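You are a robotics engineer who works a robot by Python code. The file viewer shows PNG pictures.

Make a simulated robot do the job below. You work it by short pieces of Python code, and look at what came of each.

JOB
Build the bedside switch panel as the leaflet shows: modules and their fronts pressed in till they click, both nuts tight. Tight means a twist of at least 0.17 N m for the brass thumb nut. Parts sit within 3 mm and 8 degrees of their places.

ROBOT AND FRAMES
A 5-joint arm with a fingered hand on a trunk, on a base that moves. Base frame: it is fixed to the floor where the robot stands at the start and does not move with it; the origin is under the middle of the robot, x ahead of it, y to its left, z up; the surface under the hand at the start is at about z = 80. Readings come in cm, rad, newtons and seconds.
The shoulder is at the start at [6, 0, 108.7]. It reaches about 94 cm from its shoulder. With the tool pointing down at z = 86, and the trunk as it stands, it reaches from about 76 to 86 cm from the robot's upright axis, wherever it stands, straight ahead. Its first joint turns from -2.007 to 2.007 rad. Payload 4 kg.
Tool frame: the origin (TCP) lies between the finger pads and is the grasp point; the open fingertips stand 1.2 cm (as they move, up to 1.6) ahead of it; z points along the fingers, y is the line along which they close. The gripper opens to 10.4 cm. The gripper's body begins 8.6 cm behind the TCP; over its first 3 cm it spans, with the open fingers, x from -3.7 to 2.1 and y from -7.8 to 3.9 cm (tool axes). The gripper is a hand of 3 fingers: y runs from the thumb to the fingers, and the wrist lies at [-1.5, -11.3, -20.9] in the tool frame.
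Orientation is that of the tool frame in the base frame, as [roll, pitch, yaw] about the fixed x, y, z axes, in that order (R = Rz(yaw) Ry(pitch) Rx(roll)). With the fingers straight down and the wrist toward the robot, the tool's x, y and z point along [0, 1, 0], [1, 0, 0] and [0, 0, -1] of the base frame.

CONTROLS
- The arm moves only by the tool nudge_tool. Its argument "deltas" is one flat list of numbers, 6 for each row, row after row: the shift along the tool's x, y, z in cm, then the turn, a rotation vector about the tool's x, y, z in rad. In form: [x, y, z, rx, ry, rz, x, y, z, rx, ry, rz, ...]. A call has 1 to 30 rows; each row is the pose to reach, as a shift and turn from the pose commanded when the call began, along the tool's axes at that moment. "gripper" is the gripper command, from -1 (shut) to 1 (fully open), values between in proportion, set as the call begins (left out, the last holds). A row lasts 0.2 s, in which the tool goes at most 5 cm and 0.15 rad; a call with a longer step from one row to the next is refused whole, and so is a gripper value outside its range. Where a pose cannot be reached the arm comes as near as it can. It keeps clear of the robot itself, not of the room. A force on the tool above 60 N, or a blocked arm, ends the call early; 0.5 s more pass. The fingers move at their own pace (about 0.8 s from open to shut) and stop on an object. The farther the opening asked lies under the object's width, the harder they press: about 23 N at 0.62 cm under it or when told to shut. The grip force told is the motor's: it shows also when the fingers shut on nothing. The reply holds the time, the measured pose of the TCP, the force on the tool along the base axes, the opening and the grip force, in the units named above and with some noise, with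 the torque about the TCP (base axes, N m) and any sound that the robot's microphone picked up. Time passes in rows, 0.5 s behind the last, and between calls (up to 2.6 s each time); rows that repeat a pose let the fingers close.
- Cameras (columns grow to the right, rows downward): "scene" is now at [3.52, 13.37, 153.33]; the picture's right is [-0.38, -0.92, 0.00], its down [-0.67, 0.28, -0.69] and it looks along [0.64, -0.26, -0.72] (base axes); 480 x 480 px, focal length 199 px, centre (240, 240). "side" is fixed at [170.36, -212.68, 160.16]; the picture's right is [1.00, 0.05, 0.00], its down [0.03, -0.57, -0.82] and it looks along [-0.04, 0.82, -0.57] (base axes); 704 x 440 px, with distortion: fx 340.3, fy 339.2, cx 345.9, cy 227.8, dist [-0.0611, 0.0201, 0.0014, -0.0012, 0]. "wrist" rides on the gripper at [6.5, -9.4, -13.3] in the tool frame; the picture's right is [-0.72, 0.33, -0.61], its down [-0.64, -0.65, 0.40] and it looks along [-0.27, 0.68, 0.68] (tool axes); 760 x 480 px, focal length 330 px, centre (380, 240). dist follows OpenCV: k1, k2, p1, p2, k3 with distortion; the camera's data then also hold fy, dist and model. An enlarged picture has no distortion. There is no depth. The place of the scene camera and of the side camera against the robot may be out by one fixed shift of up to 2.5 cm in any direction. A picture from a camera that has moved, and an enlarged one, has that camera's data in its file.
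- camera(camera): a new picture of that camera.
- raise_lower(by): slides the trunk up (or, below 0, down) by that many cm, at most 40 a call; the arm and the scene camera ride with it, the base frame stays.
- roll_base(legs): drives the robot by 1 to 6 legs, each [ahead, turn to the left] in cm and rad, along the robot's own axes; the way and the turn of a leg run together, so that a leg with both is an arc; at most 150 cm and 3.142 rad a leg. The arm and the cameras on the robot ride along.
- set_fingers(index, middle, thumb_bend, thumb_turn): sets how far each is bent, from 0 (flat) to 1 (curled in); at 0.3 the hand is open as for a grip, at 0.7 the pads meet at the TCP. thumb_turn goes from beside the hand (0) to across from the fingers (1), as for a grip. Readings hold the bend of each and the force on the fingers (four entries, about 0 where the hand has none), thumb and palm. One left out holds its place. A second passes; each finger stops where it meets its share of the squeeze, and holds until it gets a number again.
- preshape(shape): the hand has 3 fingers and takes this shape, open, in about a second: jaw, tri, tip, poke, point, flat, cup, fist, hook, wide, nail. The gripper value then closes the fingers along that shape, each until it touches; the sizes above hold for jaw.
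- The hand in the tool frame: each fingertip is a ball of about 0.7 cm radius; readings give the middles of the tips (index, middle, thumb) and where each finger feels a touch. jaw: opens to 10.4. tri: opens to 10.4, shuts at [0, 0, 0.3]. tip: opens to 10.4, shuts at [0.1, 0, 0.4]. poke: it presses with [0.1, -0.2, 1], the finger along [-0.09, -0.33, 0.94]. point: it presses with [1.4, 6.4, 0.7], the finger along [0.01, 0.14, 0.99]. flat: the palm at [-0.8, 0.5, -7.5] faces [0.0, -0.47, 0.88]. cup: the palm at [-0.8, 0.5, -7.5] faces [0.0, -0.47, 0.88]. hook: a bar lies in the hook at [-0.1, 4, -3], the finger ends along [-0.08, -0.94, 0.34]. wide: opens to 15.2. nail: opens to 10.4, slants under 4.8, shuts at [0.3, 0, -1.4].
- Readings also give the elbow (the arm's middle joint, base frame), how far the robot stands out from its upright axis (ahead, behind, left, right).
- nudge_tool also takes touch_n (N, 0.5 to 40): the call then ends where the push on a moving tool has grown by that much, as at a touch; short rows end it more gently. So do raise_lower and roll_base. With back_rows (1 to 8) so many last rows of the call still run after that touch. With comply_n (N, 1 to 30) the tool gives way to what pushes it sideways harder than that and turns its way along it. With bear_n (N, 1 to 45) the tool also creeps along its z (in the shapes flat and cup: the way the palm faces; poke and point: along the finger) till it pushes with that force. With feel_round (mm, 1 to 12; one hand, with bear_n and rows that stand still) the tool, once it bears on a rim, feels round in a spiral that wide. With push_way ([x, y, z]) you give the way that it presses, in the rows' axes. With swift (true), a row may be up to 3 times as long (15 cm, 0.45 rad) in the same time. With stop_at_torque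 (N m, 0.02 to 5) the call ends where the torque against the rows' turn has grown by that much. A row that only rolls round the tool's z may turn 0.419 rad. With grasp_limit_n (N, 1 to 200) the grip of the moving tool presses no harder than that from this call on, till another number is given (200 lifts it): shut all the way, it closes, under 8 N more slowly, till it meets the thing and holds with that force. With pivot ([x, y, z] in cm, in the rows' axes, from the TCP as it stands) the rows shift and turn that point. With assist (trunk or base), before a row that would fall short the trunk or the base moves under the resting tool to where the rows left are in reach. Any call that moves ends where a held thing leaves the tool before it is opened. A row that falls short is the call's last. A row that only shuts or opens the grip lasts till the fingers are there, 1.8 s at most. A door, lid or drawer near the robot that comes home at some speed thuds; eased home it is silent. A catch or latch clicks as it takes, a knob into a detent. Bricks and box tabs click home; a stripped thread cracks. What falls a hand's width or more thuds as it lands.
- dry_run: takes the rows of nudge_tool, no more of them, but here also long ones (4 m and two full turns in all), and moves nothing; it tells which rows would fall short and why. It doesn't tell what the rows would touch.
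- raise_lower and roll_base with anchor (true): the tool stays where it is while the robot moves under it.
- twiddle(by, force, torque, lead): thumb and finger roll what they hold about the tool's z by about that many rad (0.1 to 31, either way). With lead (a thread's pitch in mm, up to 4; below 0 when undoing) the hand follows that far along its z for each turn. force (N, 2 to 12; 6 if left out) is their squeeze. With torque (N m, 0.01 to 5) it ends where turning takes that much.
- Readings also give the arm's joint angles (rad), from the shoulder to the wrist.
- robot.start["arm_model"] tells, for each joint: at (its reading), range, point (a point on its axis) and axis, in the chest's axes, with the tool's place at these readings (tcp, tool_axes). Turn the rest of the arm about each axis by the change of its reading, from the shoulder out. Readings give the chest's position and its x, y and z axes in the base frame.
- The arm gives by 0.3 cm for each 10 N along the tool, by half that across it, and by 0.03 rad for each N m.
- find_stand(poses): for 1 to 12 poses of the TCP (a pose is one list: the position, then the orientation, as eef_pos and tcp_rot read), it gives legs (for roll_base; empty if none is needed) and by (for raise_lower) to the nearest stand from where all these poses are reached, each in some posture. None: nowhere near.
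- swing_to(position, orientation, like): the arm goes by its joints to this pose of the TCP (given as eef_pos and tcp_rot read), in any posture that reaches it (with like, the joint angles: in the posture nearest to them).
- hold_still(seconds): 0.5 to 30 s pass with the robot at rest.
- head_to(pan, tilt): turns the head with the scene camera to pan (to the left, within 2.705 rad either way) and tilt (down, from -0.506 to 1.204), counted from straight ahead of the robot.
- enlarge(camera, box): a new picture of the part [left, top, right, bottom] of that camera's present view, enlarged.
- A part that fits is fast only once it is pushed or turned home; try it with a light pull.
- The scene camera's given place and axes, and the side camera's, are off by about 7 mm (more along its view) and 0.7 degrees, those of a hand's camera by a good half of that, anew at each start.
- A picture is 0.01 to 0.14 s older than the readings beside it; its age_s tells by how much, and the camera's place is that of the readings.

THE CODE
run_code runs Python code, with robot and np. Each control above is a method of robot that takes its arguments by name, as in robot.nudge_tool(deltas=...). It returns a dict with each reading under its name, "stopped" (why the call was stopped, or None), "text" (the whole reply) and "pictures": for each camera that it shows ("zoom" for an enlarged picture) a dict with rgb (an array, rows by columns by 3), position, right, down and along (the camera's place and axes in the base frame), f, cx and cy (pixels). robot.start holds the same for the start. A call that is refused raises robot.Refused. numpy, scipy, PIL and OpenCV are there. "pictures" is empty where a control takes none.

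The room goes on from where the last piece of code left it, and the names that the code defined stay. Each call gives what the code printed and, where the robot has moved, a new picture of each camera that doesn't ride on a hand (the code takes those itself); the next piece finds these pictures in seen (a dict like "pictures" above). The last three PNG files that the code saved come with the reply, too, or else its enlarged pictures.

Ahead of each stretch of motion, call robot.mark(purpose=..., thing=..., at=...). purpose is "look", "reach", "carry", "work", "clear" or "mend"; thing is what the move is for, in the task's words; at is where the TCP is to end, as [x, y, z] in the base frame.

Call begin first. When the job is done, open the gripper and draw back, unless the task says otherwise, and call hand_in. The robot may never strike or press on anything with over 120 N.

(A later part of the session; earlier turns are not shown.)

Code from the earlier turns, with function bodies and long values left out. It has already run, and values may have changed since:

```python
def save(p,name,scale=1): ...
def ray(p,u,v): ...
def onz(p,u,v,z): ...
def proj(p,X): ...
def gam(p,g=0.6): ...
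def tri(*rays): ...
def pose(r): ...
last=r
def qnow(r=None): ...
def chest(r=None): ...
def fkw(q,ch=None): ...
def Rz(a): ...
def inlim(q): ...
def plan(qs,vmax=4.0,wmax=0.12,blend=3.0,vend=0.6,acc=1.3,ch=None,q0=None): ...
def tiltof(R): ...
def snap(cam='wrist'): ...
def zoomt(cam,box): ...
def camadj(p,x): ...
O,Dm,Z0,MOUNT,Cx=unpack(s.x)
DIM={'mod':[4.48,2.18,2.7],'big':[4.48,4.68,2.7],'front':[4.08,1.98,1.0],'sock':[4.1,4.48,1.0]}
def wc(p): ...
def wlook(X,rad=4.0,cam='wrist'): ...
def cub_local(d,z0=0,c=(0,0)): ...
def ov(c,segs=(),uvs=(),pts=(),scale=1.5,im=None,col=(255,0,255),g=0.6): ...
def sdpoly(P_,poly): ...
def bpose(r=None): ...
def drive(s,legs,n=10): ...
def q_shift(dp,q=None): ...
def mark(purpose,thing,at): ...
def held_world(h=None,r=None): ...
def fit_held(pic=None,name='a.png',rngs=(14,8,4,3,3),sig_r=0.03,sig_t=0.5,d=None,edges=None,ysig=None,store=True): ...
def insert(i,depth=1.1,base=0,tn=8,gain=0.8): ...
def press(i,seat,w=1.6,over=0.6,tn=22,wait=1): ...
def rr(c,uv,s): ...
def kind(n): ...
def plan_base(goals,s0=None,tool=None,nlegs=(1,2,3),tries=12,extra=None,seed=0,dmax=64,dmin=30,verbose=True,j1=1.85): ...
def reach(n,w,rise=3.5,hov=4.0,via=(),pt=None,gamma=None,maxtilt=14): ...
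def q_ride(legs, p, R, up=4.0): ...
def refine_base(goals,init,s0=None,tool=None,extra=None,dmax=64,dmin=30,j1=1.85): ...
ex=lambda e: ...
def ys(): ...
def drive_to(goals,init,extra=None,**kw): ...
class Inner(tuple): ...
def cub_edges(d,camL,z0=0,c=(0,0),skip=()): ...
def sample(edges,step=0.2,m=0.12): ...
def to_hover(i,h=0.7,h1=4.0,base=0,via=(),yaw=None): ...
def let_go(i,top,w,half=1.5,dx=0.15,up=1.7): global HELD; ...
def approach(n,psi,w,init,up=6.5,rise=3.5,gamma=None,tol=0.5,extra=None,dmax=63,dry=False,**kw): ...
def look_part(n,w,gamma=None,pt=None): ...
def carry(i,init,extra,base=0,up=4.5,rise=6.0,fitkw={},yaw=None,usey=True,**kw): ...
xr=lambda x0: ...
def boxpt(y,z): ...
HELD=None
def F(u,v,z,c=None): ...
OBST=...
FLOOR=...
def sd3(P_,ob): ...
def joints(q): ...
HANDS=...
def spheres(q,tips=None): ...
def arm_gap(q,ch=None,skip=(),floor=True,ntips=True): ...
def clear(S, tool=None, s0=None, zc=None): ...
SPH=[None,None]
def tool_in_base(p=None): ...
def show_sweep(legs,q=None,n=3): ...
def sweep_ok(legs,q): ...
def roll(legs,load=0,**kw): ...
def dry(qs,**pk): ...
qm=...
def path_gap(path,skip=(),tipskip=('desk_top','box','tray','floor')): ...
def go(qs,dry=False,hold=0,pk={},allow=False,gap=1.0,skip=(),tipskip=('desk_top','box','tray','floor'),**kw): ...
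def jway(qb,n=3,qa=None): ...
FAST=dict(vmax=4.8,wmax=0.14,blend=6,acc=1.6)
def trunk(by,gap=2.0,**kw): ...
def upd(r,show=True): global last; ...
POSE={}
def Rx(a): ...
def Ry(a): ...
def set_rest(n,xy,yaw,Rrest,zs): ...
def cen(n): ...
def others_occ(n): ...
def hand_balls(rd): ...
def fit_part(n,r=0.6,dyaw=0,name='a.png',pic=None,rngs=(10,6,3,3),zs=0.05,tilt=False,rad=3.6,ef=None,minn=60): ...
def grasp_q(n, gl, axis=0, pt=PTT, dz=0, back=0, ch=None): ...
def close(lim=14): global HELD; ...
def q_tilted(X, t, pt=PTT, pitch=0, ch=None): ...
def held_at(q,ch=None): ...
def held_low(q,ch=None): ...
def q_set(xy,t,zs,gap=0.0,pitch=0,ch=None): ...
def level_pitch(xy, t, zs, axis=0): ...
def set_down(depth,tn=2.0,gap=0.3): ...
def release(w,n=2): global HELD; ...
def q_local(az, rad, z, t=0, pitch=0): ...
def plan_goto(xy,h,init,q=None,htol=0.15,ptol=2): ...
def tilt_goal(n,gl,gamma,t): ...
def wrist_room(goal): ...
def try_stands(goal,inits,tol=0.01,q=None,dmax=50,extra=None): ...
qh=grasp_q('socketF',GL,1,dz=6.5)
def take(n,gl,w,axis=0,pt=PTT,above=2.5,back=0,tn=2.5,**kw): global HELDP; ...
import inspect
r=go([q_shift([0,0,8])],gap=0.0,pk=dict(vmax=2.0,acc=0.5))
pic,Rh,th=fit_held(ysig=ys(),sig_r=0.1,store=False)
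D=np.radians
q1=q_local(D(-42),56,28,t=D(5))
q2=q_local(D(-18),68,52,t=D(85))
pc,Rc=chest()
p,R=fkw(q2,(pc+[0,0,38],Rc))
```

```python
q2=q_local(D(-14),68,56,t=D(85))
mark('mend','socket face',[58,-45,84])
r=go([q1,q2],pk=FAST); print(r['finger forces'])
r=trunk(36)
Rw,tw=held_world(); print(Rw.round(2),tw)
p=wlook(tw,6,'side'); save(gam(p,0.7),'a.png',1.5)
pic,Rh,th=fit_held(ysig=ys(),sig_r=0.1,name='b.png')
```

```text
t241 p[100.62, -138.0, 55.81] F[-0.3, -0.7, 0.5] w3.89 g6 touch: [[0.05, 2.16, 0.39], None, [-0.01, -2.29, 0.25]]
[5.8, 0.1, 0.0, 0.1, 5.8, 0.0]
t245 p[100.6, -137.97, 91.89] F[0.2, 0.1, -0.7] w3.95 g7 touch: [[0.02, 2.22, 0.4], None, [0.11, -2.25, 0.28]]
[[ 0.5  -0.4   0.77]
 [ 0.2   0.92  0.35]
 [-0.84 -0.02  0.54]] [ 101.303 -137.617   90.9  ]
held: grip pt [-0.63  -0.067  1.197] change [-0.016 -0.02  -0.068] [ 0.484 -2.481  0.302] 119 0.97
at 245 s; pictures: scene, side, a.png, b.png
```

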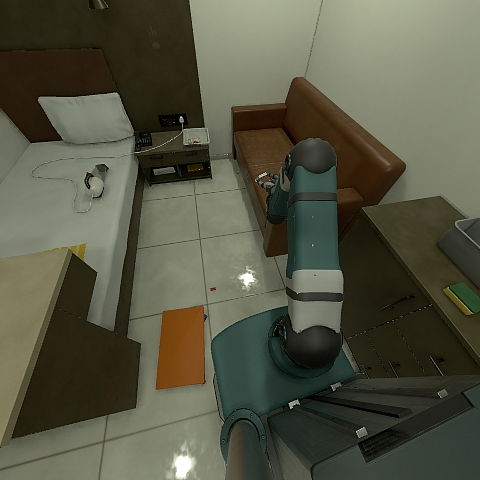

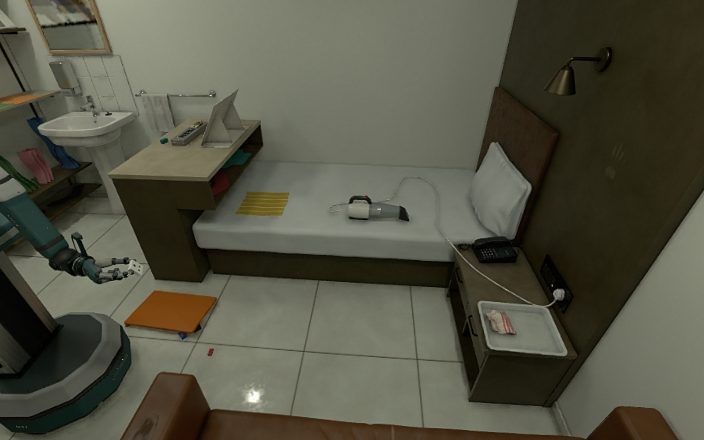

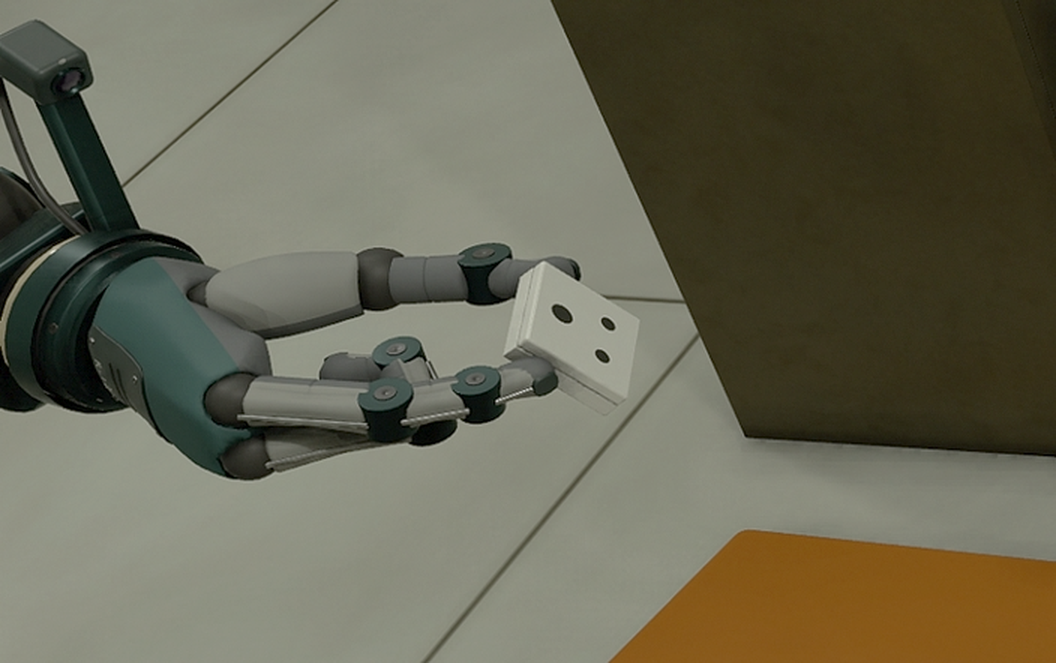

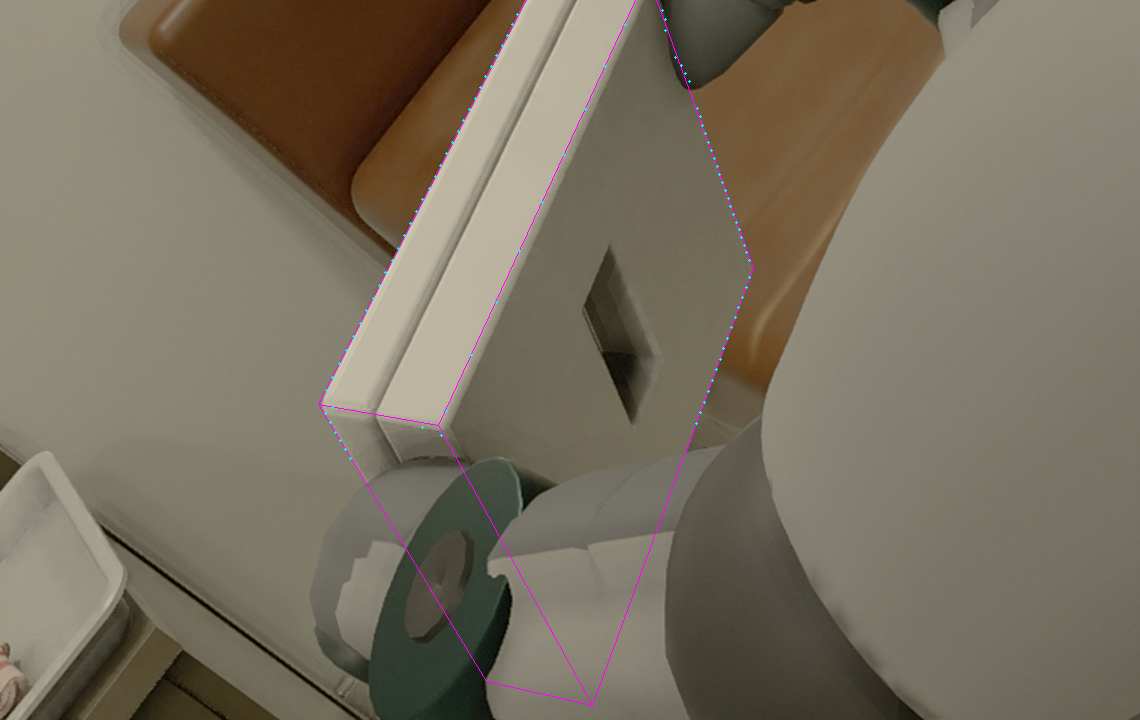

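```python
def chs(e,zc): return (np.r_[e[:2],zc],Rz(e[2]))
for e in ([62,-131.5,D(3)],[68,-132,D(3)]):
  for zc in (104.7,98,92):
    for xy in ([50,-46],[46,-46]):
        ch=chs(np.array(e),zc)
        try:
            q=q_set(xy,D(83),80,ch=ch); p,R=fkw(q,ch); Rw,tw=held_at(q,ch)
            print(e[:2],zc,xy,q.round(2),inlim(q),p.round(1),'handdir %.0f'%np.degrees(np.arctan2(R[1,2],R[0,2])),'nz %.2f'%Rw[2,2],arm_gap(q,ch))
        except AssertionError as ex_: print(e,zc,xy,'no')
print(HANDS)
```

```text
[62, -131.5] 104.7 [50, -46] [-1.68  1.46  0.83 -0.63  1.5 ] True [ 50.3 -46.2  82.8] handdir 137 nz 0.47 (0.2, 'desk_top', 'palmR')
[62, -131.5] 104.7 [46, -46] [-1.73  1.51  0.74 -0.58  1.5 ] True [ 46.3 -46.2  82.8] handdir 139 nz 0.47 (0.2, 'desk_top', 'palmR')
[62, -131.5] 98 [50, -46] [-1.68  1.29  0.98 -0.6   1.5 ] True [ 50.3 -46.2  82.8] handdir 137 nz 0.47 (0.2, 'desk_top', 'palmR')
[62, -131.5] 98 [46, -46] [-1.73  1.32  0.91 -0.56  1.5 ] True [ 46.3 -46.2  82.8] handdir 139 nz 0.47 (0.2, 'desk_top', 'palmR')
[62, -131.5] 92 [50, -46] [-1.68  1.16  1.06 -0.55  1.5 ] True [ 50.3 -46.2  82.8] handdir 137 nz 0.47 (0.2, 'desk_top', 'palmR')
[62, -131.5] 92 [46, -46] [-1.73  1.19  0.99 -0.51  1.5 ] True [ 46.3 -46.2  82.8] handdir 139 nz 0.47 (0.2, 'desk_top', 'palmR')
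[68, -132] 104.7 [50, -46] [-1.75  1.56  0.62 -0.52  1.5 ] True [ 50.3 -46.2  82.8] handdir 140 nz 0.47 (0.2, 'desk_top', 'palmR')
[68, -132] 104.7 [46, -46] [-1.79  1.66  0.41 -0.41  1.5 ] True [ 46.3 -46.2  82.8] handdir 143 nz 0.47 (0.2, 'desk_top', 'palmR')
[68, -132] 98 [50, -46] [-1.75  1.36  0.82 -0.52  1.5 ] True [ 50.3 -46.2  82.8] handdir 140 nz 0.47 (0.2, 'desk_top', 'palmR')
[68, -132] 98 [46, -46] [-1.79  1.42  0.7  -0.46  1.5 ] True [ 46.3 -46.2  82.8] handdir 143 nz 0.47 (0.2, 'desk_top', 'palmR')
[68, -132] 92 [50, -46] [-1.75  1.23  0.91 -0.47  1.5 ] True [ 50.3 -46.2  82.8] handdir 140 nz 0.47 (0.2, 'desk_top', 'palmR')
[68, -132] 92 [46, -46] [-1.79  1.28  0.81 -0.42  1.5 ] True [ 46.3 -46.2  82.8] handdir 143 nz 0.47 (0.2, 'desk_top', 'palmR')
[[ -1.5  -5.3 -12.9   4.2]
 [ -1.2  -3.  -10.8   2.9]
 [ -1.6  -0.5  -9.    2.1]
 [  0.2  -0.5  -9.    2.1]
 [  0.   -5.4  -7.    1.9]
 [  6.5  -9.4 -13.3   2.8]
 [  4.   -9.  -15.5   2. ]
 [  1.3   3.6  -4.6   1.2]
 [ -1.8   3.6  -4.6   1.2]
 [  0.   -4.   -3.5   1.2]]
at 245 s; pictures: none, as the robot has not moved
```

```python
legs=plan_goto([64,-131.5],D(2),[[18,-0.35],[18,0.35]],htol=0.06,ptol=1.0,q=q_local(D(100),78,92,t=D(82)))
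e=drive(bpose(),legs)[-1]; ch=chs(e,chest()[0][2])
qh=q_set([50,-46.5],D(82),80,gap=7,ch=ch); print(qh.round(2))
way=jway(qh,4); go(way,dry=True,pk=FAST); show_sweep(legs,qh); print(sweep_ok(legs,qh))
```

```text
legs [[-6.5, -0.4367], [42.94, 0.3501]] viol -0.052 end [  63.5 -133.3] -1
Traceback (most recent call last):
  File "code98", line 2, in <module>
    e=drive(bpose(),legs)[-1]; ch=chs(e,chest()[0][2])
      ~~~~~^^^^^^^^^^^^^^
  File "code26", line 16, in drive
    for a,t in legs:
               ^^^^
TypeError: 'NoneType' object is not iterable
at 245 s; pictures: none, as the robot has not moved
```

```python
qr=q_local(D(100),78,92,t=D(82))
legs=plan_goto([62,-134],D(-5),[[15,-0.45],[20,0.3]],htol=0.06,ptol=1.0,q=qr)
e=drive(bpose(),legs)[-1]; ch=chs(e,chest()[0][2])
qh=q_set([50,-46.5],D(82),80,gap=7,ch=ch); print(qh.round(2),q_set([50,-46.5],D(82),80,ch=ch).round(2))
way=jway(qh,4); go(way,dry=True,pk=FAST); show_sweep(legs,qh); print(sweep_ok(legs,qh))
```

```text
legs [[-5.14, -0.3047], [39.55, 0.096]] viol -0.000 end [  61.7 -133. ] -8
[-1.87  1.36  0.81 -0.49  1.49] [-1.87  1.57  0.61 -0.49  1.49]
39 (6.0, 'desk_top', 'palm0') every row is in reach
  base   28.0 -125.8    4  tool   -1.0  -43.7 (20.9, 'desk_top', 'flange')
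  base   26.3 -125.9   -2  tool    5.7  -41.2 (16.2, 'desk_top', 'flange')
  base   24.6 -125.7   -8  tool   12.7  -39.4 (11.8, 'desk_top', 'palm0')
  base   22.9 -125.4  -14  tool   19.8  -38.4 (7.9, 'desk_top', 'palm0')
  base   35.7 -128.3  -12  tool   29.9  -41.5 (6.2, 'desk_top', 'palm0')
  base   48.7 -130.9  -10  tool   40.1  -44.3 (6.8, 'desk_top', 'palm0')
  base   61.7 -133.0   -8  tool   50.3  -46.7 (7.4, 'desk_top', 'palmR')
True
at 245 s; pictures: scene, side
```

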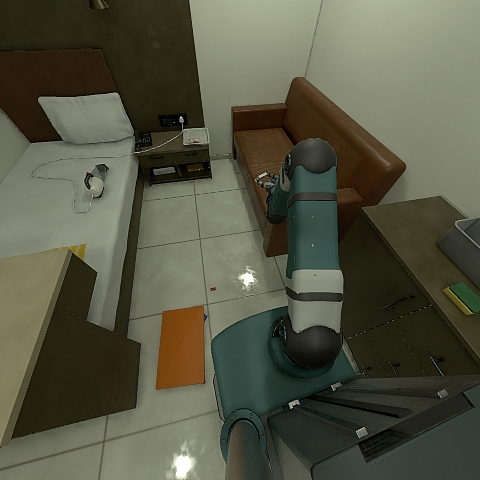

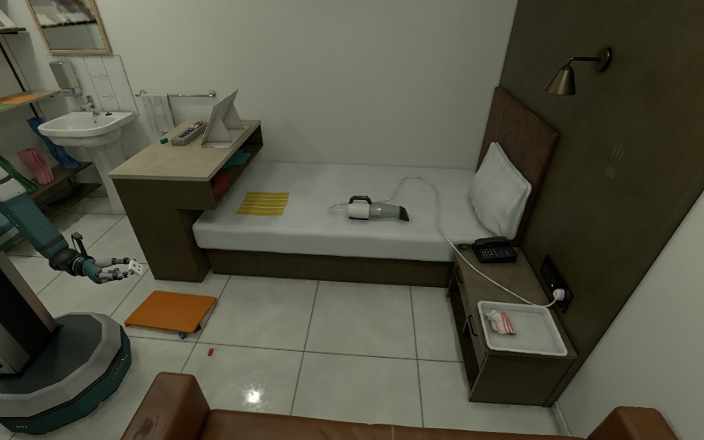

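```python
legs=[[3,-0.33],[32,0.17]]; e=drive(bpose(),legs)[-1]; print(e[:2],np.degrees(e[2]))
qm=q_local(D(50),74,93,t=D(83)); assert sweep_ok(legs,qm)
mark('mend','socket face',[50,-46.5,83])
go(jway(qm,3),pk=FAST)
roll(legs); print(bpose())
qh=q_set([50,-46.5],D(82),80,gap=6); ql=q_set([50,-46.5],D(82),80,gap=1.5); print(qh.round(2),ql.round(2))
go(jway(qh,3)+[ql],pk=dict(FAST,blend=3,vend=0.4))
Rw,tw=held_world(); print(Rw.round(2),tw)
pic=snap(); save(gam(pic,0.7),'a.png'); p=wlook(tw,8,'side'); save(gam(p,0.7),'b.png')
```

```text
[  62.4   -131.987] -5.647103111902726
Traceback (most recent call last):
  File "code100", line 2, in <module>
    qm=q_local(D(50),74,93,t=D(83)); assert sweep_ok(legs,qm)
                                            ~~~~~~~~^^^^^^^^^
AssertionError
at 245 s; pictures: none, as the robot has not moved
```

```python
legs=[[3,-0.38],[31.5,0.2]]; e=drive(bpose(),legs)[-1]; print(e[:2],np.degrees(e[2]))
qm=q_local(D(50),74,93,t=D(83)); assert sweep_ok(legs,qm)
print(q_set([50,-46.5],D(82),80,ch=chs(e,chest()[0][2])).round(2))
mark('mend','socket face',[50,-46.5,83])
go(jway(qm,3),pk=FAST)
roll(legs); print(bpose())
qh=q_set([50,-46.5],D(82),80,gap=6); ql=q_set([50,-46.5],D(82),80,gap=1.5); print(qh.round(2),ql.round(2))
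go(jway(qh,3)+[ql],pk=dict(FAST,blend=3,vend=0.4))
Rw,tw=held_world(); print(Rw.round(2),tw)
pic=snap(); save(gam(pic,0.7),'a.png'); p=wlook(tw,8,'side'); save(gam(p,0.7),'b.png')
```

```text
[  61.662 -133.045] -6.793018702164372
Traceback (most recent call last):
  File "code101", line 2, in <module>
    qm=q_local(D(50),74,93,t=D(83)); assert sweep_ok(legs,qm)
                                            ~~~~~~~~^^^^^^^^^
AssertionError
at 245 s; pictures: none, as the robot has not moved
```

```python
SPH[1]=None; S=drive(bpose(),legs,20)[1:]; G=clear(S,qm,bpose()).reshape(-1,len(S)); print(G.min(1).round(1),G.argmin(1)); show_sweep(legs,qm)
print([(k,np.linalg.norm(S[:,:2]-np.array(v),axis=1).min().round(1)) for k,v in FLOOR.items()],[(k,sdpoly(S[:,:2],OBST[k][0]).min().round(1)) for k in OBST if OBST[k][1]<30])
```

```text
[ 36.8  36.1  -0.5 123.9  53.9  51.4   0.2  35.5] [ 5  5  9 19 19  4 39 39]
  base   28.0 -125.8    4  tool   78.0  -66.3 (16.5, 'desk_top', 'index')
  base   29.0 -125.8   -4  tool   86.1  -73.1 (21.2, 'desk_top', 'thumb')
  base   30.0 -126.0  -11  tool   93.3  -80.9 (27.2, 'desk_top', 'thumb')
  base   31.0 -126.2  -18  tool   99.5  -89.5 (35.3, 'desk_top', 'thumb')
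  base   41.0 -129.2  -14  tool  107.0  -88.0 (36.0, 'desk_top', 'thumb')
  base   51.3 -131.5  -11  tool  114.3  -86.0 (37.8, 'desk_top', 'thumb')
  base   61.7 -133.0   -7  tool  121.5  -83.5 (39.5, 'sofa', 'up1')
[('redF', np.float64(40.6)), ('greenF', np.float64(48.5)), ('grey', np.float64(51.1)), ('knob', np.float64(168.9)), ('blue', np.float64(36.8))] [('desk_body', np.float64(72.9)), ('bed', np.float64(86.7)), ('night', np.float64(162.5)), ('sofa', np.float64(48.6)), ('chest', np.float64(52.1)), ('bin', np.float64(111.7)), ('wallW', np.float64(127.3)), ('wallS', np.float64(97.6)), ('wallE', np.float64(201.9)), ('wallN', np.float64(175.1)), ('shelves', np.float64(129.3)), ('ped', np.float64(163.0)), ('tray', np.float64(33.1)), ('plinth', np.float64(53.9))]
at 245 s; pictures: none, as the robot has not moved
```

```python
legs=[[0,-0.38],[34.5,0.22]]; e=drive(bpose(),legs)[-1]; print(e[:2],np.degrees(e[2]))
assert sweep_ok(legs,qm)
print(q_set([50,-46.5],D(82),80,ch=chs(e,chest()[0][2])).round(2))
mark('mend','socket face',[50,-46.5,83])
go(jway(qm,3),pk=FAST)
roll(legs); print(bpose())
qh=q_set([50,-46.5],D(82),80,gap=6); ql=q_set([50,-46.5],D(82),80,gap=1.5); print(qh.round(2),ql.round(2))
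go(jway(qh,3)+[ql],pk=dict(FAST,blend=3,vend=0.4))
Rw,tw=held_world(); print(Rw.round(2),tw)
pic=snap(); save(gam(pic,0.7),'a.png'); p=wlook(tw,8,'side'); save(gam(p,0.7),'b.png')
```

```text
[  61.689 -132.973] -5.647103111902726
[-1.83  1.54  0.65 -0.51  1.49]
t250 p[77.8, -66.5, 92.81] F[0.5, 0.0, -0.6] w3.93 g6 touch: [[-0.04, 2.17, 0.43], None, [0.04, -2.33, 0.3]]
t253 p[120.74, -82.69, 92.79] F[0.8, -0.5, -0.5] w3.85 g6 touch: [[-0.06, 2.18, 0.36], None, [-0.12, -2.3, 0.31]]
base [  61.87 -133.37] -5.8 planned [  61.64 -133.14] -5.6 read [61.91, -133.15, -0.102]
[  61.873 -133.37    -0.101]
[-1.83  1.38  0.79 -0.49  1.49] [-1.83  1.51  0.66 -0.49  1.49]
t258 p[50.29, -46.58, 84.44] F[0.4, 0.0, -0.4] w3.85 g6 touch: [[-0.04, 2.2, 0.41], None, [-0.01, -2.33, 0.31]]
[[-0.33 -0.69 -0.65]
 [ 0.32 -0.73  0.61]
 [-0.89 -0.01  0.45]] [ 49.775 -46.173  83.424]
at 258 s; pictures: scene, side, a.png, b.png
```

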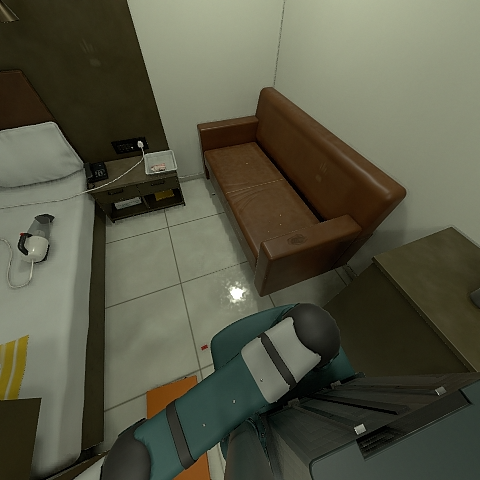

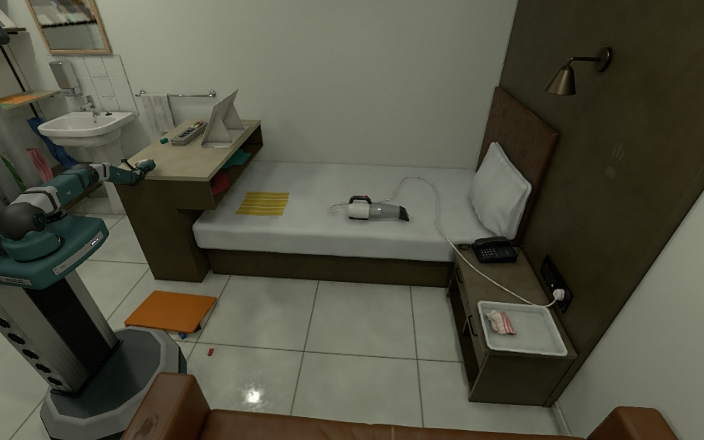

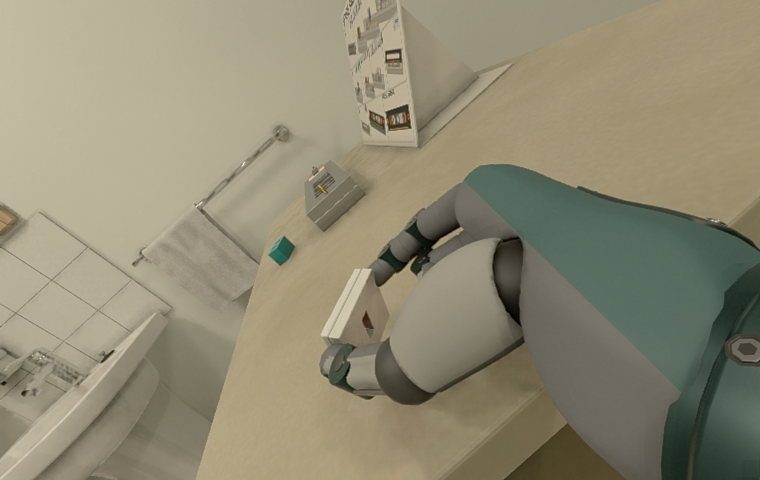

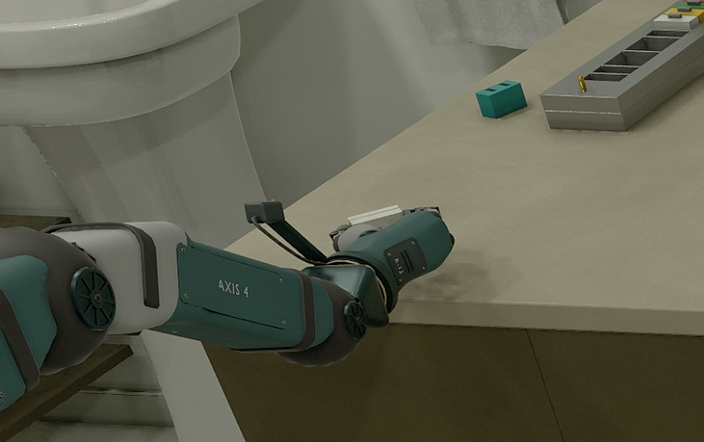

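```python
c=wc(pic); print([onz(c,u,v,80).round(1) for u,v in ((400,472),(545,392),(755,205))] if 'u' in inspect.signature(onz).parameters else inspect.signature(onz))
```

```text
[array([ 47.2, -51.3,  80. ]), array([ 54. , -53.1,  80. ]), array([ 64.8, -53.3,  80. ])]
at 258 s; pictures: none, as the robot has not moved
```

```python
c=dict(wc(pic)); c['rgb']=pic['rgb']
E=[np.array([x,-52.5-(x-30.8)*2.5/60.2,80]) for x in np.arange(44,75,2)]
im=ov(c,list(zip(E[:-1],E[1:])),pts=[np.array([x,y,80.]) for x in (46,48,50,52,54) for y in (-52,-50,-48,-46)],g=1.0); im.save('a.png')
```

```text
at 258 s; pictures: a.png
```

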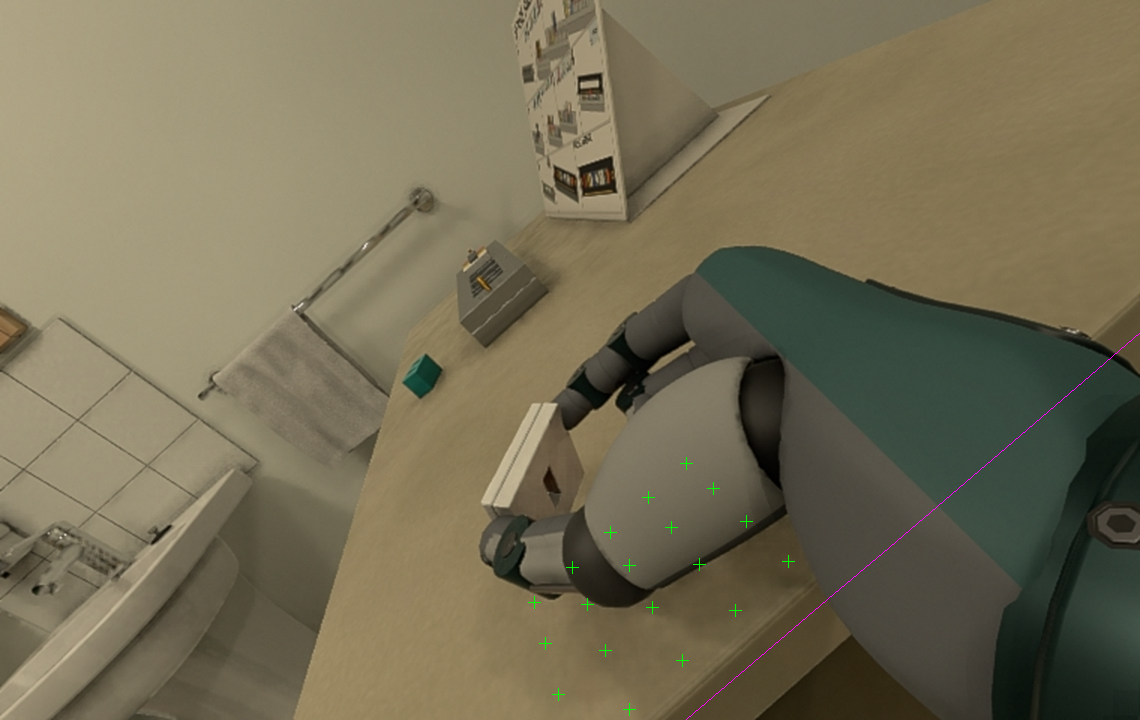

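```python
OBST['desk_top']=([(30.8,-52.2),(91,-54.6),(93,44),(33.4,46)],76,80)
qs=q_set([49.6,-45.4],D(82),80,gap=0.6); qe=q_shift([0,0,-0.7],qs); print(qs.round(2),arm_gap(qe,ntips=False))
r=go([qs,qe],touch_n=1.5,gap=-0.2,pk=dict(vmax=0.6,vend=0.15,acc=0.2,blend=0.3))
print(held_low(qnow()))
r=release(6.6,3); print(r.get('heard'),r['fingertips'])
pic=wlook(np.array([50.5,-46.5,81]),6); save(pic,'a.png')
```

```text
[-1.83  1.62  0.46 -0.41  1.49] (0.3, 'desk_top', 'palmR')
t260 p[49.97, -45.67, 82.92] F[0.4, -1.4, 0.7] w3.85 g6 touch: [[-0.01, 2.2, 0.44], None, [0.01, -2.36, 0.31]]
80.05379486290659
t261 p[49.88, -45.63, 82.81] F[0.1, -0.04, 0.46] w6.72 g0
None [[0.01, 4.02, 0.38], [-0.92, -0.41, -4.72], [0.02, -4.21, 0.38]]
at 261 s; pictures: scene, side, a.png
```

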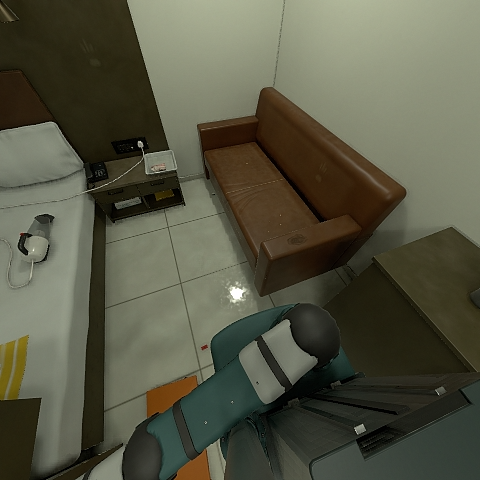

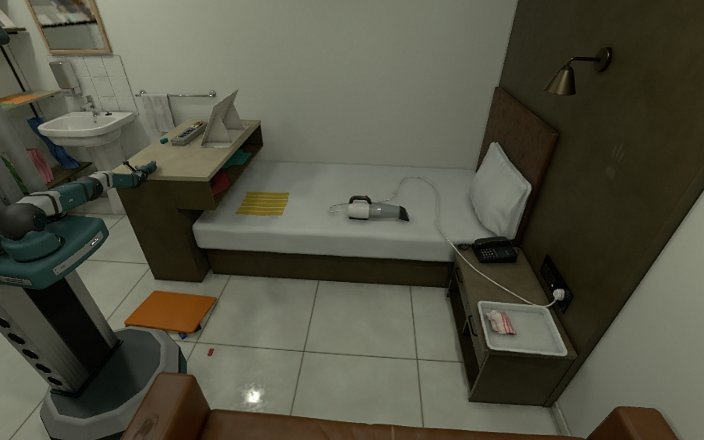

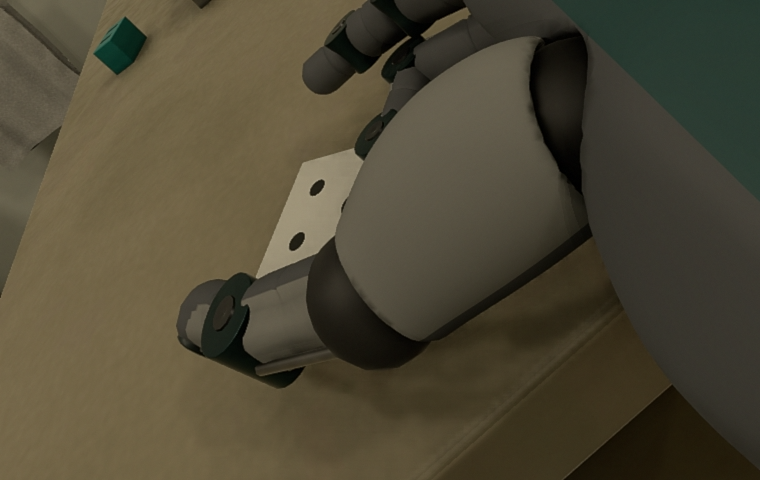

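```python
a=zoomt('scene',[230,200,370,340]); b=zoomt('side',[110,360,238,440])
save(gam(a,0.6),'a.png',1.5); save(gam(b,0.6),'b.png')
```

```text
at 261 s; pictures: a.png, b.png
```

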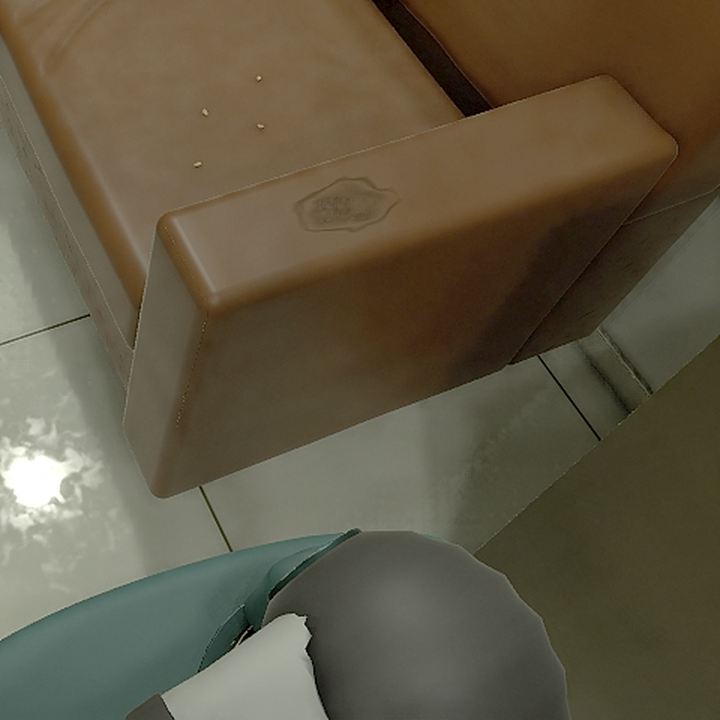

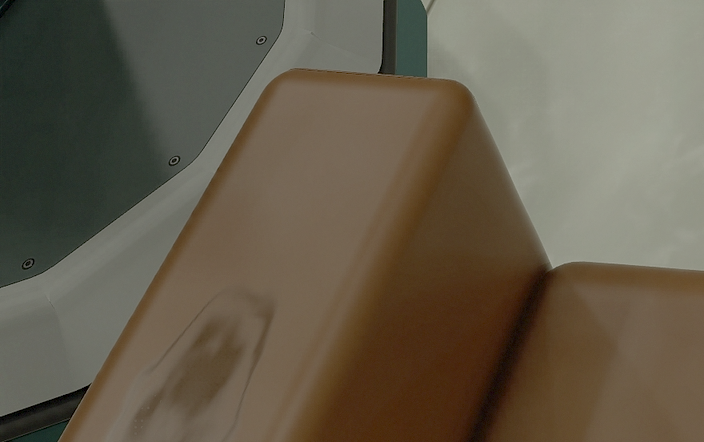

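```python
bb=camadj(b,Cx['D'])
print(tri(ray(a,207/1.5,307/1.5),ray(bb,285,72)), tri(ray(a,163/1.5,215/1.5),ray(bb,468,84)), onz(a,160/1.5,497/1.5,0))
Rside=np.array([[0,0,1],[0,1,0],[-1,0,0.]])  # normal along +x, x axis down
set_rest('grey',(53.3,-183.5),D(-57),Rside,0); print(POSE['grey'][0].round(2),cen('grey'),kind('grey'))
ch=chs(bpose(),66)
for gl in ([-0.6,0,1.9],[-0.9,0,1.5],[0,0,2.0]):
    q=grasp_q('grey',gl,axis=1,ch=ch); p,R=fkw(q,ch); print(gl,q.round(2),p.round(1),tiltof(R).round(1),arm_gap(q,ch,ntips=False),arm_gap(q,ch,skip=(),floor=False))
```

```text
(array([ 107.143, -153.639,   58.907]), [0.36033520553109755, 0.36033520553109455]) (array([ 118.956, -154.245,   59.262]), [0.04364677262305696, 0.04364677262306438]) [ 108.785 -154.506    0.   ]
[[ 0.    0.84  0.54]
 [ 0.    0.54 -0.84]
 [-1.    0.    0.  ]] [  53.3  -183.5     2.24] big
[-0.6, 0, 1.9] [ 1.82  1.79  1.39 -0.88  0.85] [  53.4 -183.7    3.1] 34.5 (-0.8, 'chest', 'knI') (-0.8, 'chest', 'knI')
[-0.9, 0, 1.5] [ 1.83  1.77  1.41 -0.89  0.84] [  53.2 -183.4    3.4] 34.0 (-0.5, 'chest', 'knI') (-0.5, 'chest', 'knI')
[0, 0, 2.0] [ 1.82  1.81  1.36 -0.88  0.85] [  53.5 -183.8    2.5] 34.6 (-0.8, 'chest', 'knI') (-0.8, 'chest', 'knI')
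at 261 s; pictures: none, as the robot has not moved
```

```python
OBST['sofa']=([(103.5,-240),(262,-245),(262,-160),(106,-152.8)],0,60.5); OBST['sofaback']=([(104,-240),(262,-245),(262,-205),(105,-200)],0,92)
set_rest('socketF',(50.6,-46.4),D(-42),np.eye(3),80)
def go2(qs,pk=FAST,**kw):
    # a long way, in as few calls as it takes
    path=plan(qs,**pk)
    if len(path)<=30: return go(qs,pk=pk,**kw)
    k=int(np.ceil(len(path)/26)); idx=np.linspace(0,len(path)-1,k+1).astype(int); g=path_gap(path,kw.get('skip',())); assert g[0]>kw.get('gap',1.0),g
    for a_,b_ in zip(idx[:-1],idx[1:]):
        sub=[path[int(i)] for i in np.linspace(a_,b_,8)[1:]]; r=go(sub,pk=dict(pk,blend=1.5),**kw)
    return r
qa=q_shift([1,-3,8]); qb=q_local(D(55),56,88,t=D(60)); qc=q_local(D(-20),44,76,t=D(40)); qd=q_local(D(-96),40,62,t=D(34))
way=[qa]+jway(qb,2,qa)+jway(qc,3,qb)+jway(qd,3,qc)
for q in (qa,qb,qc,qd): print(q.round(2),fkw(q)[0].round(1),arm_gap(q))
go(way,dry=True,pk=FAST); print(dry(way,**FAST)); print(arm_gap(qd,chs(bpose(),66)))
```

```text
[-1.83  1.25  1.   -0.57  1.49] [ 50.9 -48.6  90.8] (8.5, 'desk_top', 'knM')
[-0.89  0.59  2.31 -0.92  1.24] [104.4 -91.7  88.1] (37.7, 'desk_top', 'thumb')
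[ 0.44  0.75  2.5  -1.03  0.95] [ 107.1 -153.1   76.2] (14.6, 'sofa', 'index')
[ 1.77  1.22  2.32 -1.25  0.84] [  59.4 -172.8   62.3] (8.9, 'chest', 'index')
46 (1.8, 'desk_top', 'palmR') every row is in reach
would fall short: row 29 (row 29: the arm can't take that pose from this posture; short by 8.5 cm and 6.091 rad; another posture of the arm reaches the last pose; with assist the robot looks for a place from which the rows are in reach)
(1.9, 'own base', 'palm1')
at 261 s; pictures: scene, side
```

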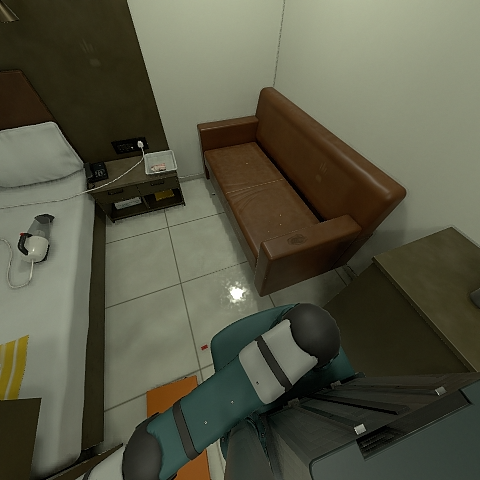

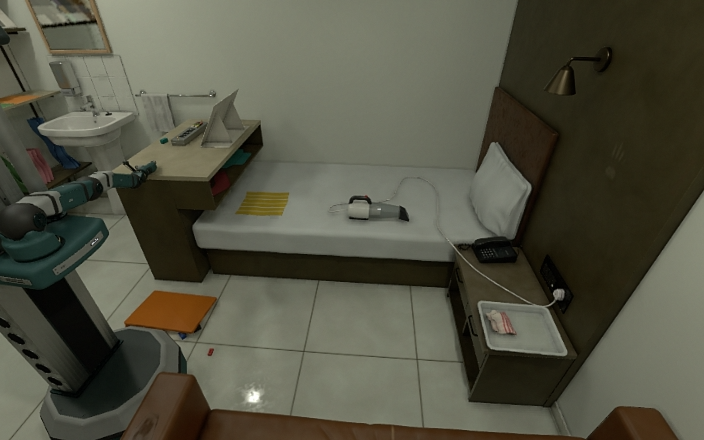

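```python
qd=q_local(D(-96),42,66,t=D(34))
way=[qa]+jway(qb,2,qa)+jway(qc,3,qb)+jway(qd,3,qc)
mark('mend','grey module',[53.3,-183.4,3.4])
go2(way)
trunk(-39)
pic=wlook(cen('grey'),9); save(gam(pic,0.6),'a.png',1.5); f=snap(); save(gam(f,0.6),'b.png')
```

```text
t267 p[114.63, -112.26, 83.96] F[-0.9, 0.5, -0.5] w6.72 g0
t272 p[58.98, -174.71, 65.99] F[-0.7, -0.2, 0.0] w6.72 g0
t278 p[58.79, -174.82, 26.98] F[-0.1, 0.6, -1.3] w6.72 g0
at 278 s; pictures: scene, side, a.png, b.png
```

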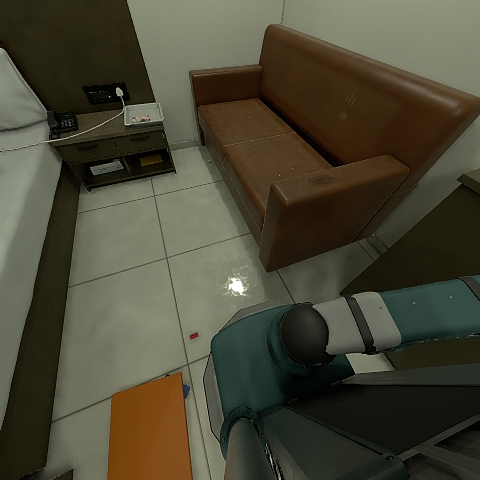

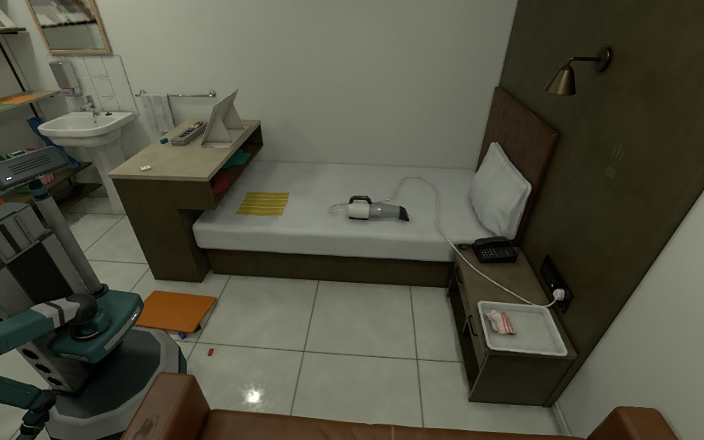

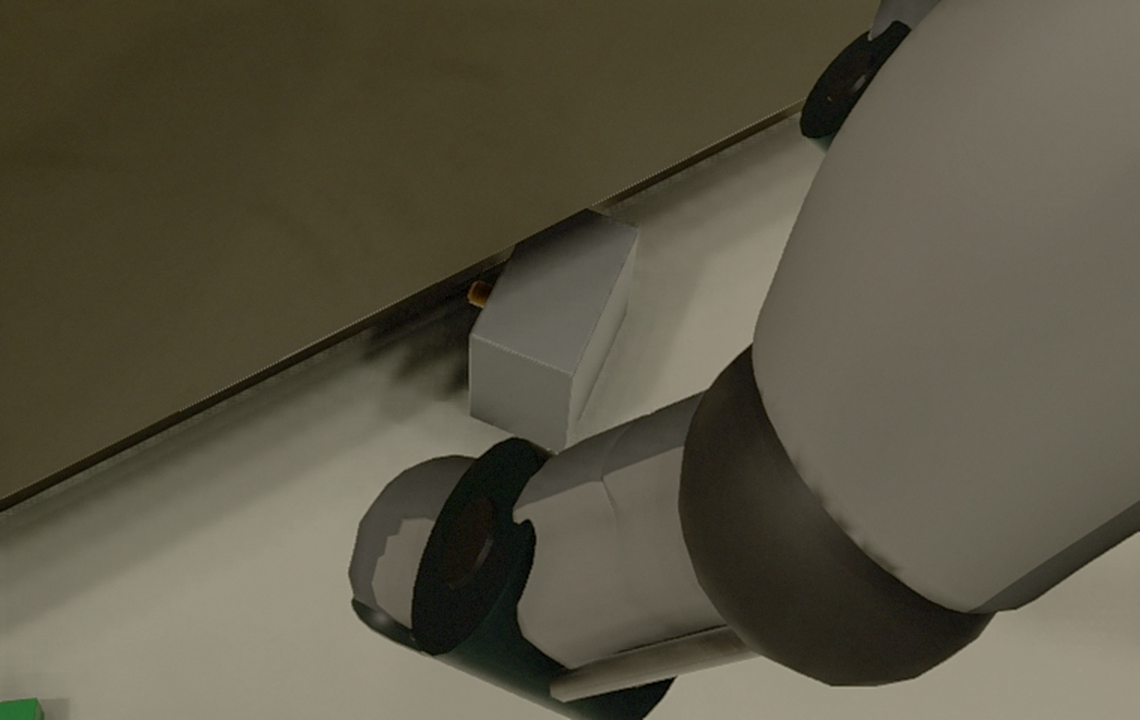

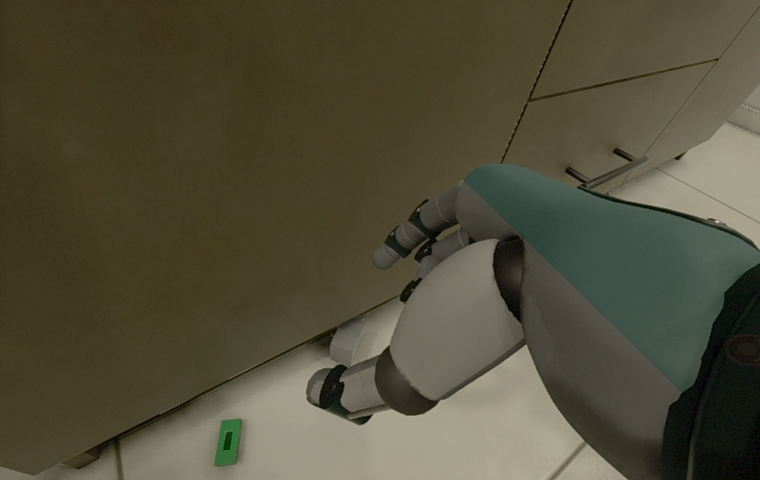

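```python
p1=fit_part('grey',r=0.8,dyaw=9,name='a.png',minn=40)
p2=fit_part('greenF',r=0.8,dyaw=6,name='b.png',minn=40)
c1=wc(pic); E1=[ray(c1,0/1.5,497/1.5),ray(c1,800/1.5,101/1.5)]; cf=wc(f); E1+= [ray(cf,37,474)]
for z in (4,5,6,8): print(z,[ (o+d*(z-o[2])/d[2]).round(1) for o,d in E1])
print(onz(cf,78,468,0),onz(cf,98,456,0),onz(cf,680,160,0))
```

```text
grey centre [  53.068 -184.055    2.268] moved [-0.232 -0.555  0.028] turn [2.4] x axis az 0.0 166 0.86
greenF centre [  69.098 -181.457    0.547] moved [-0.233 -0.576  0.054] turn [0.3] x axis az -116.3 158 0.96
4 [array([  66.4, -186.3,    4. ]), array([  43.9, -185.7,    4. ]), array([  83. , -186.7,    4. ])]
5 [array([  66.4, -185.8,    5. ]), array([  44.5, -185.2,    5. ]), array([  82.5, -186.1,    5. ])]
6 [array([  66.3, -185.3,    6. ]), array([  45. , -184.7,    6. ]), array([  82. , -185.6,    6. ])]
8 [array([  66.3, -184.3,    8. ]), array([  46.1, -183.8,    8. ]), array([  81. , -184.6,    8. ])]
[  81.795 -187.206    0.   ] [  80.166 -187.335    0.   ] [ -56.269 -183.648    0.   ]
at 278 s; pictures: a.png, b.png
```

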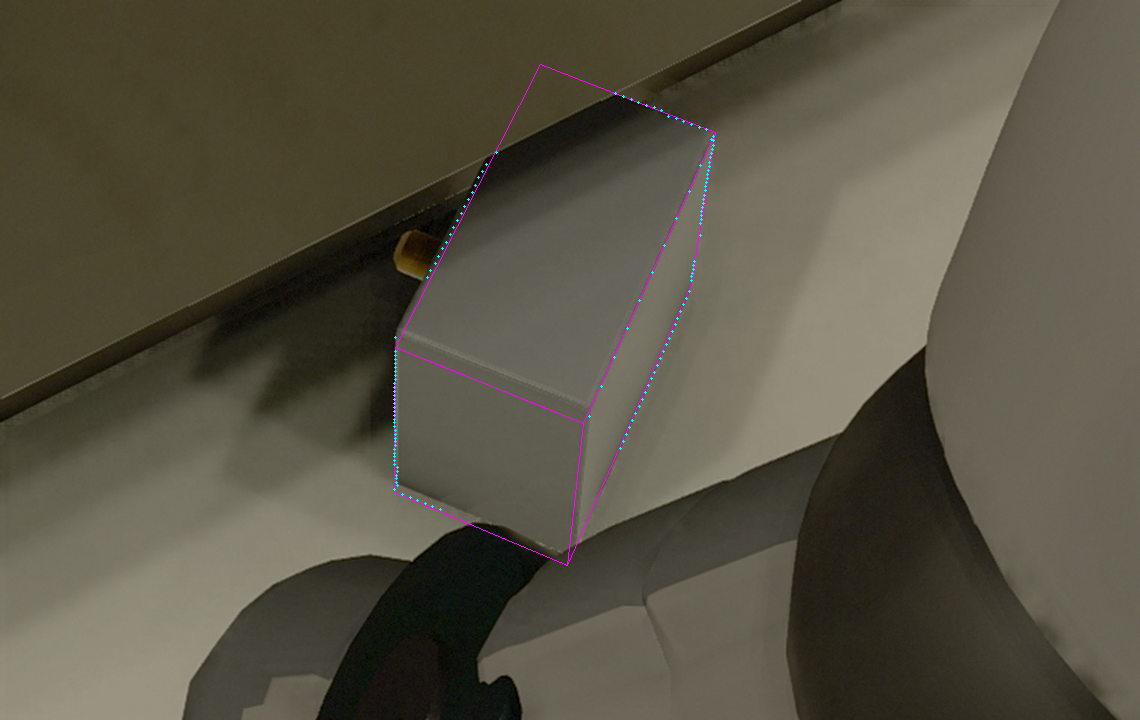

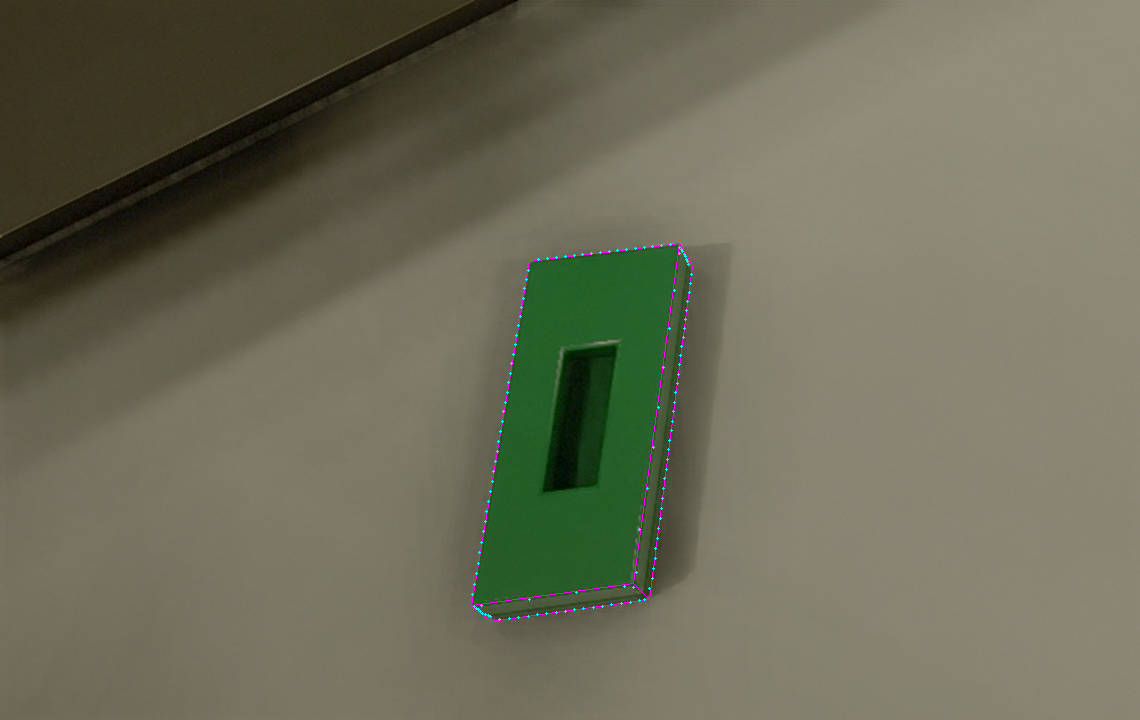

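```python
keep=POSE['grey']; c0=cen('grey')
Rside2=np.array([[0,0,1],[1,0,0],[0,1,0.]])  # normal along +x, x axis along +y, y axis up
set_rest('grey',c0[:2],D(-54.6),Rside2,0)
fit_part('grey',r=0.5,dyaw=4.5,name='a.png',minn=40,pic=p1); print(POSE['grey'][0].round(3))
C=cub_local(DIM['big'])@POSE['grey'][0].T+POSE['grey'][1]; print(C.round(1))
```

```text
grey centre [  53.067 -184.085    2.336] moved [-0.001 -0.029 -0.004] turn [-1.2] x axis az 34.2 180 0.83
[[ 0.827  0.     0.562]
 [ 0.562  0.    -0.827]
 [ 0.     1.     0.   ]]
[[  55.7 -183.9    4.7]
 [  52.  -186.5    4.7]
 [  52.  -186.5   -0. ]
 [  55.7 -183.9   -0. ]
 [  54.2 -181.7    4.7]
 [  50.5 -184.2    4.7]
 [  50.5 -184.2   -0. ]
 [  54.2 -181.7   -0. ]]
at 278 s; pictures: a.png
```

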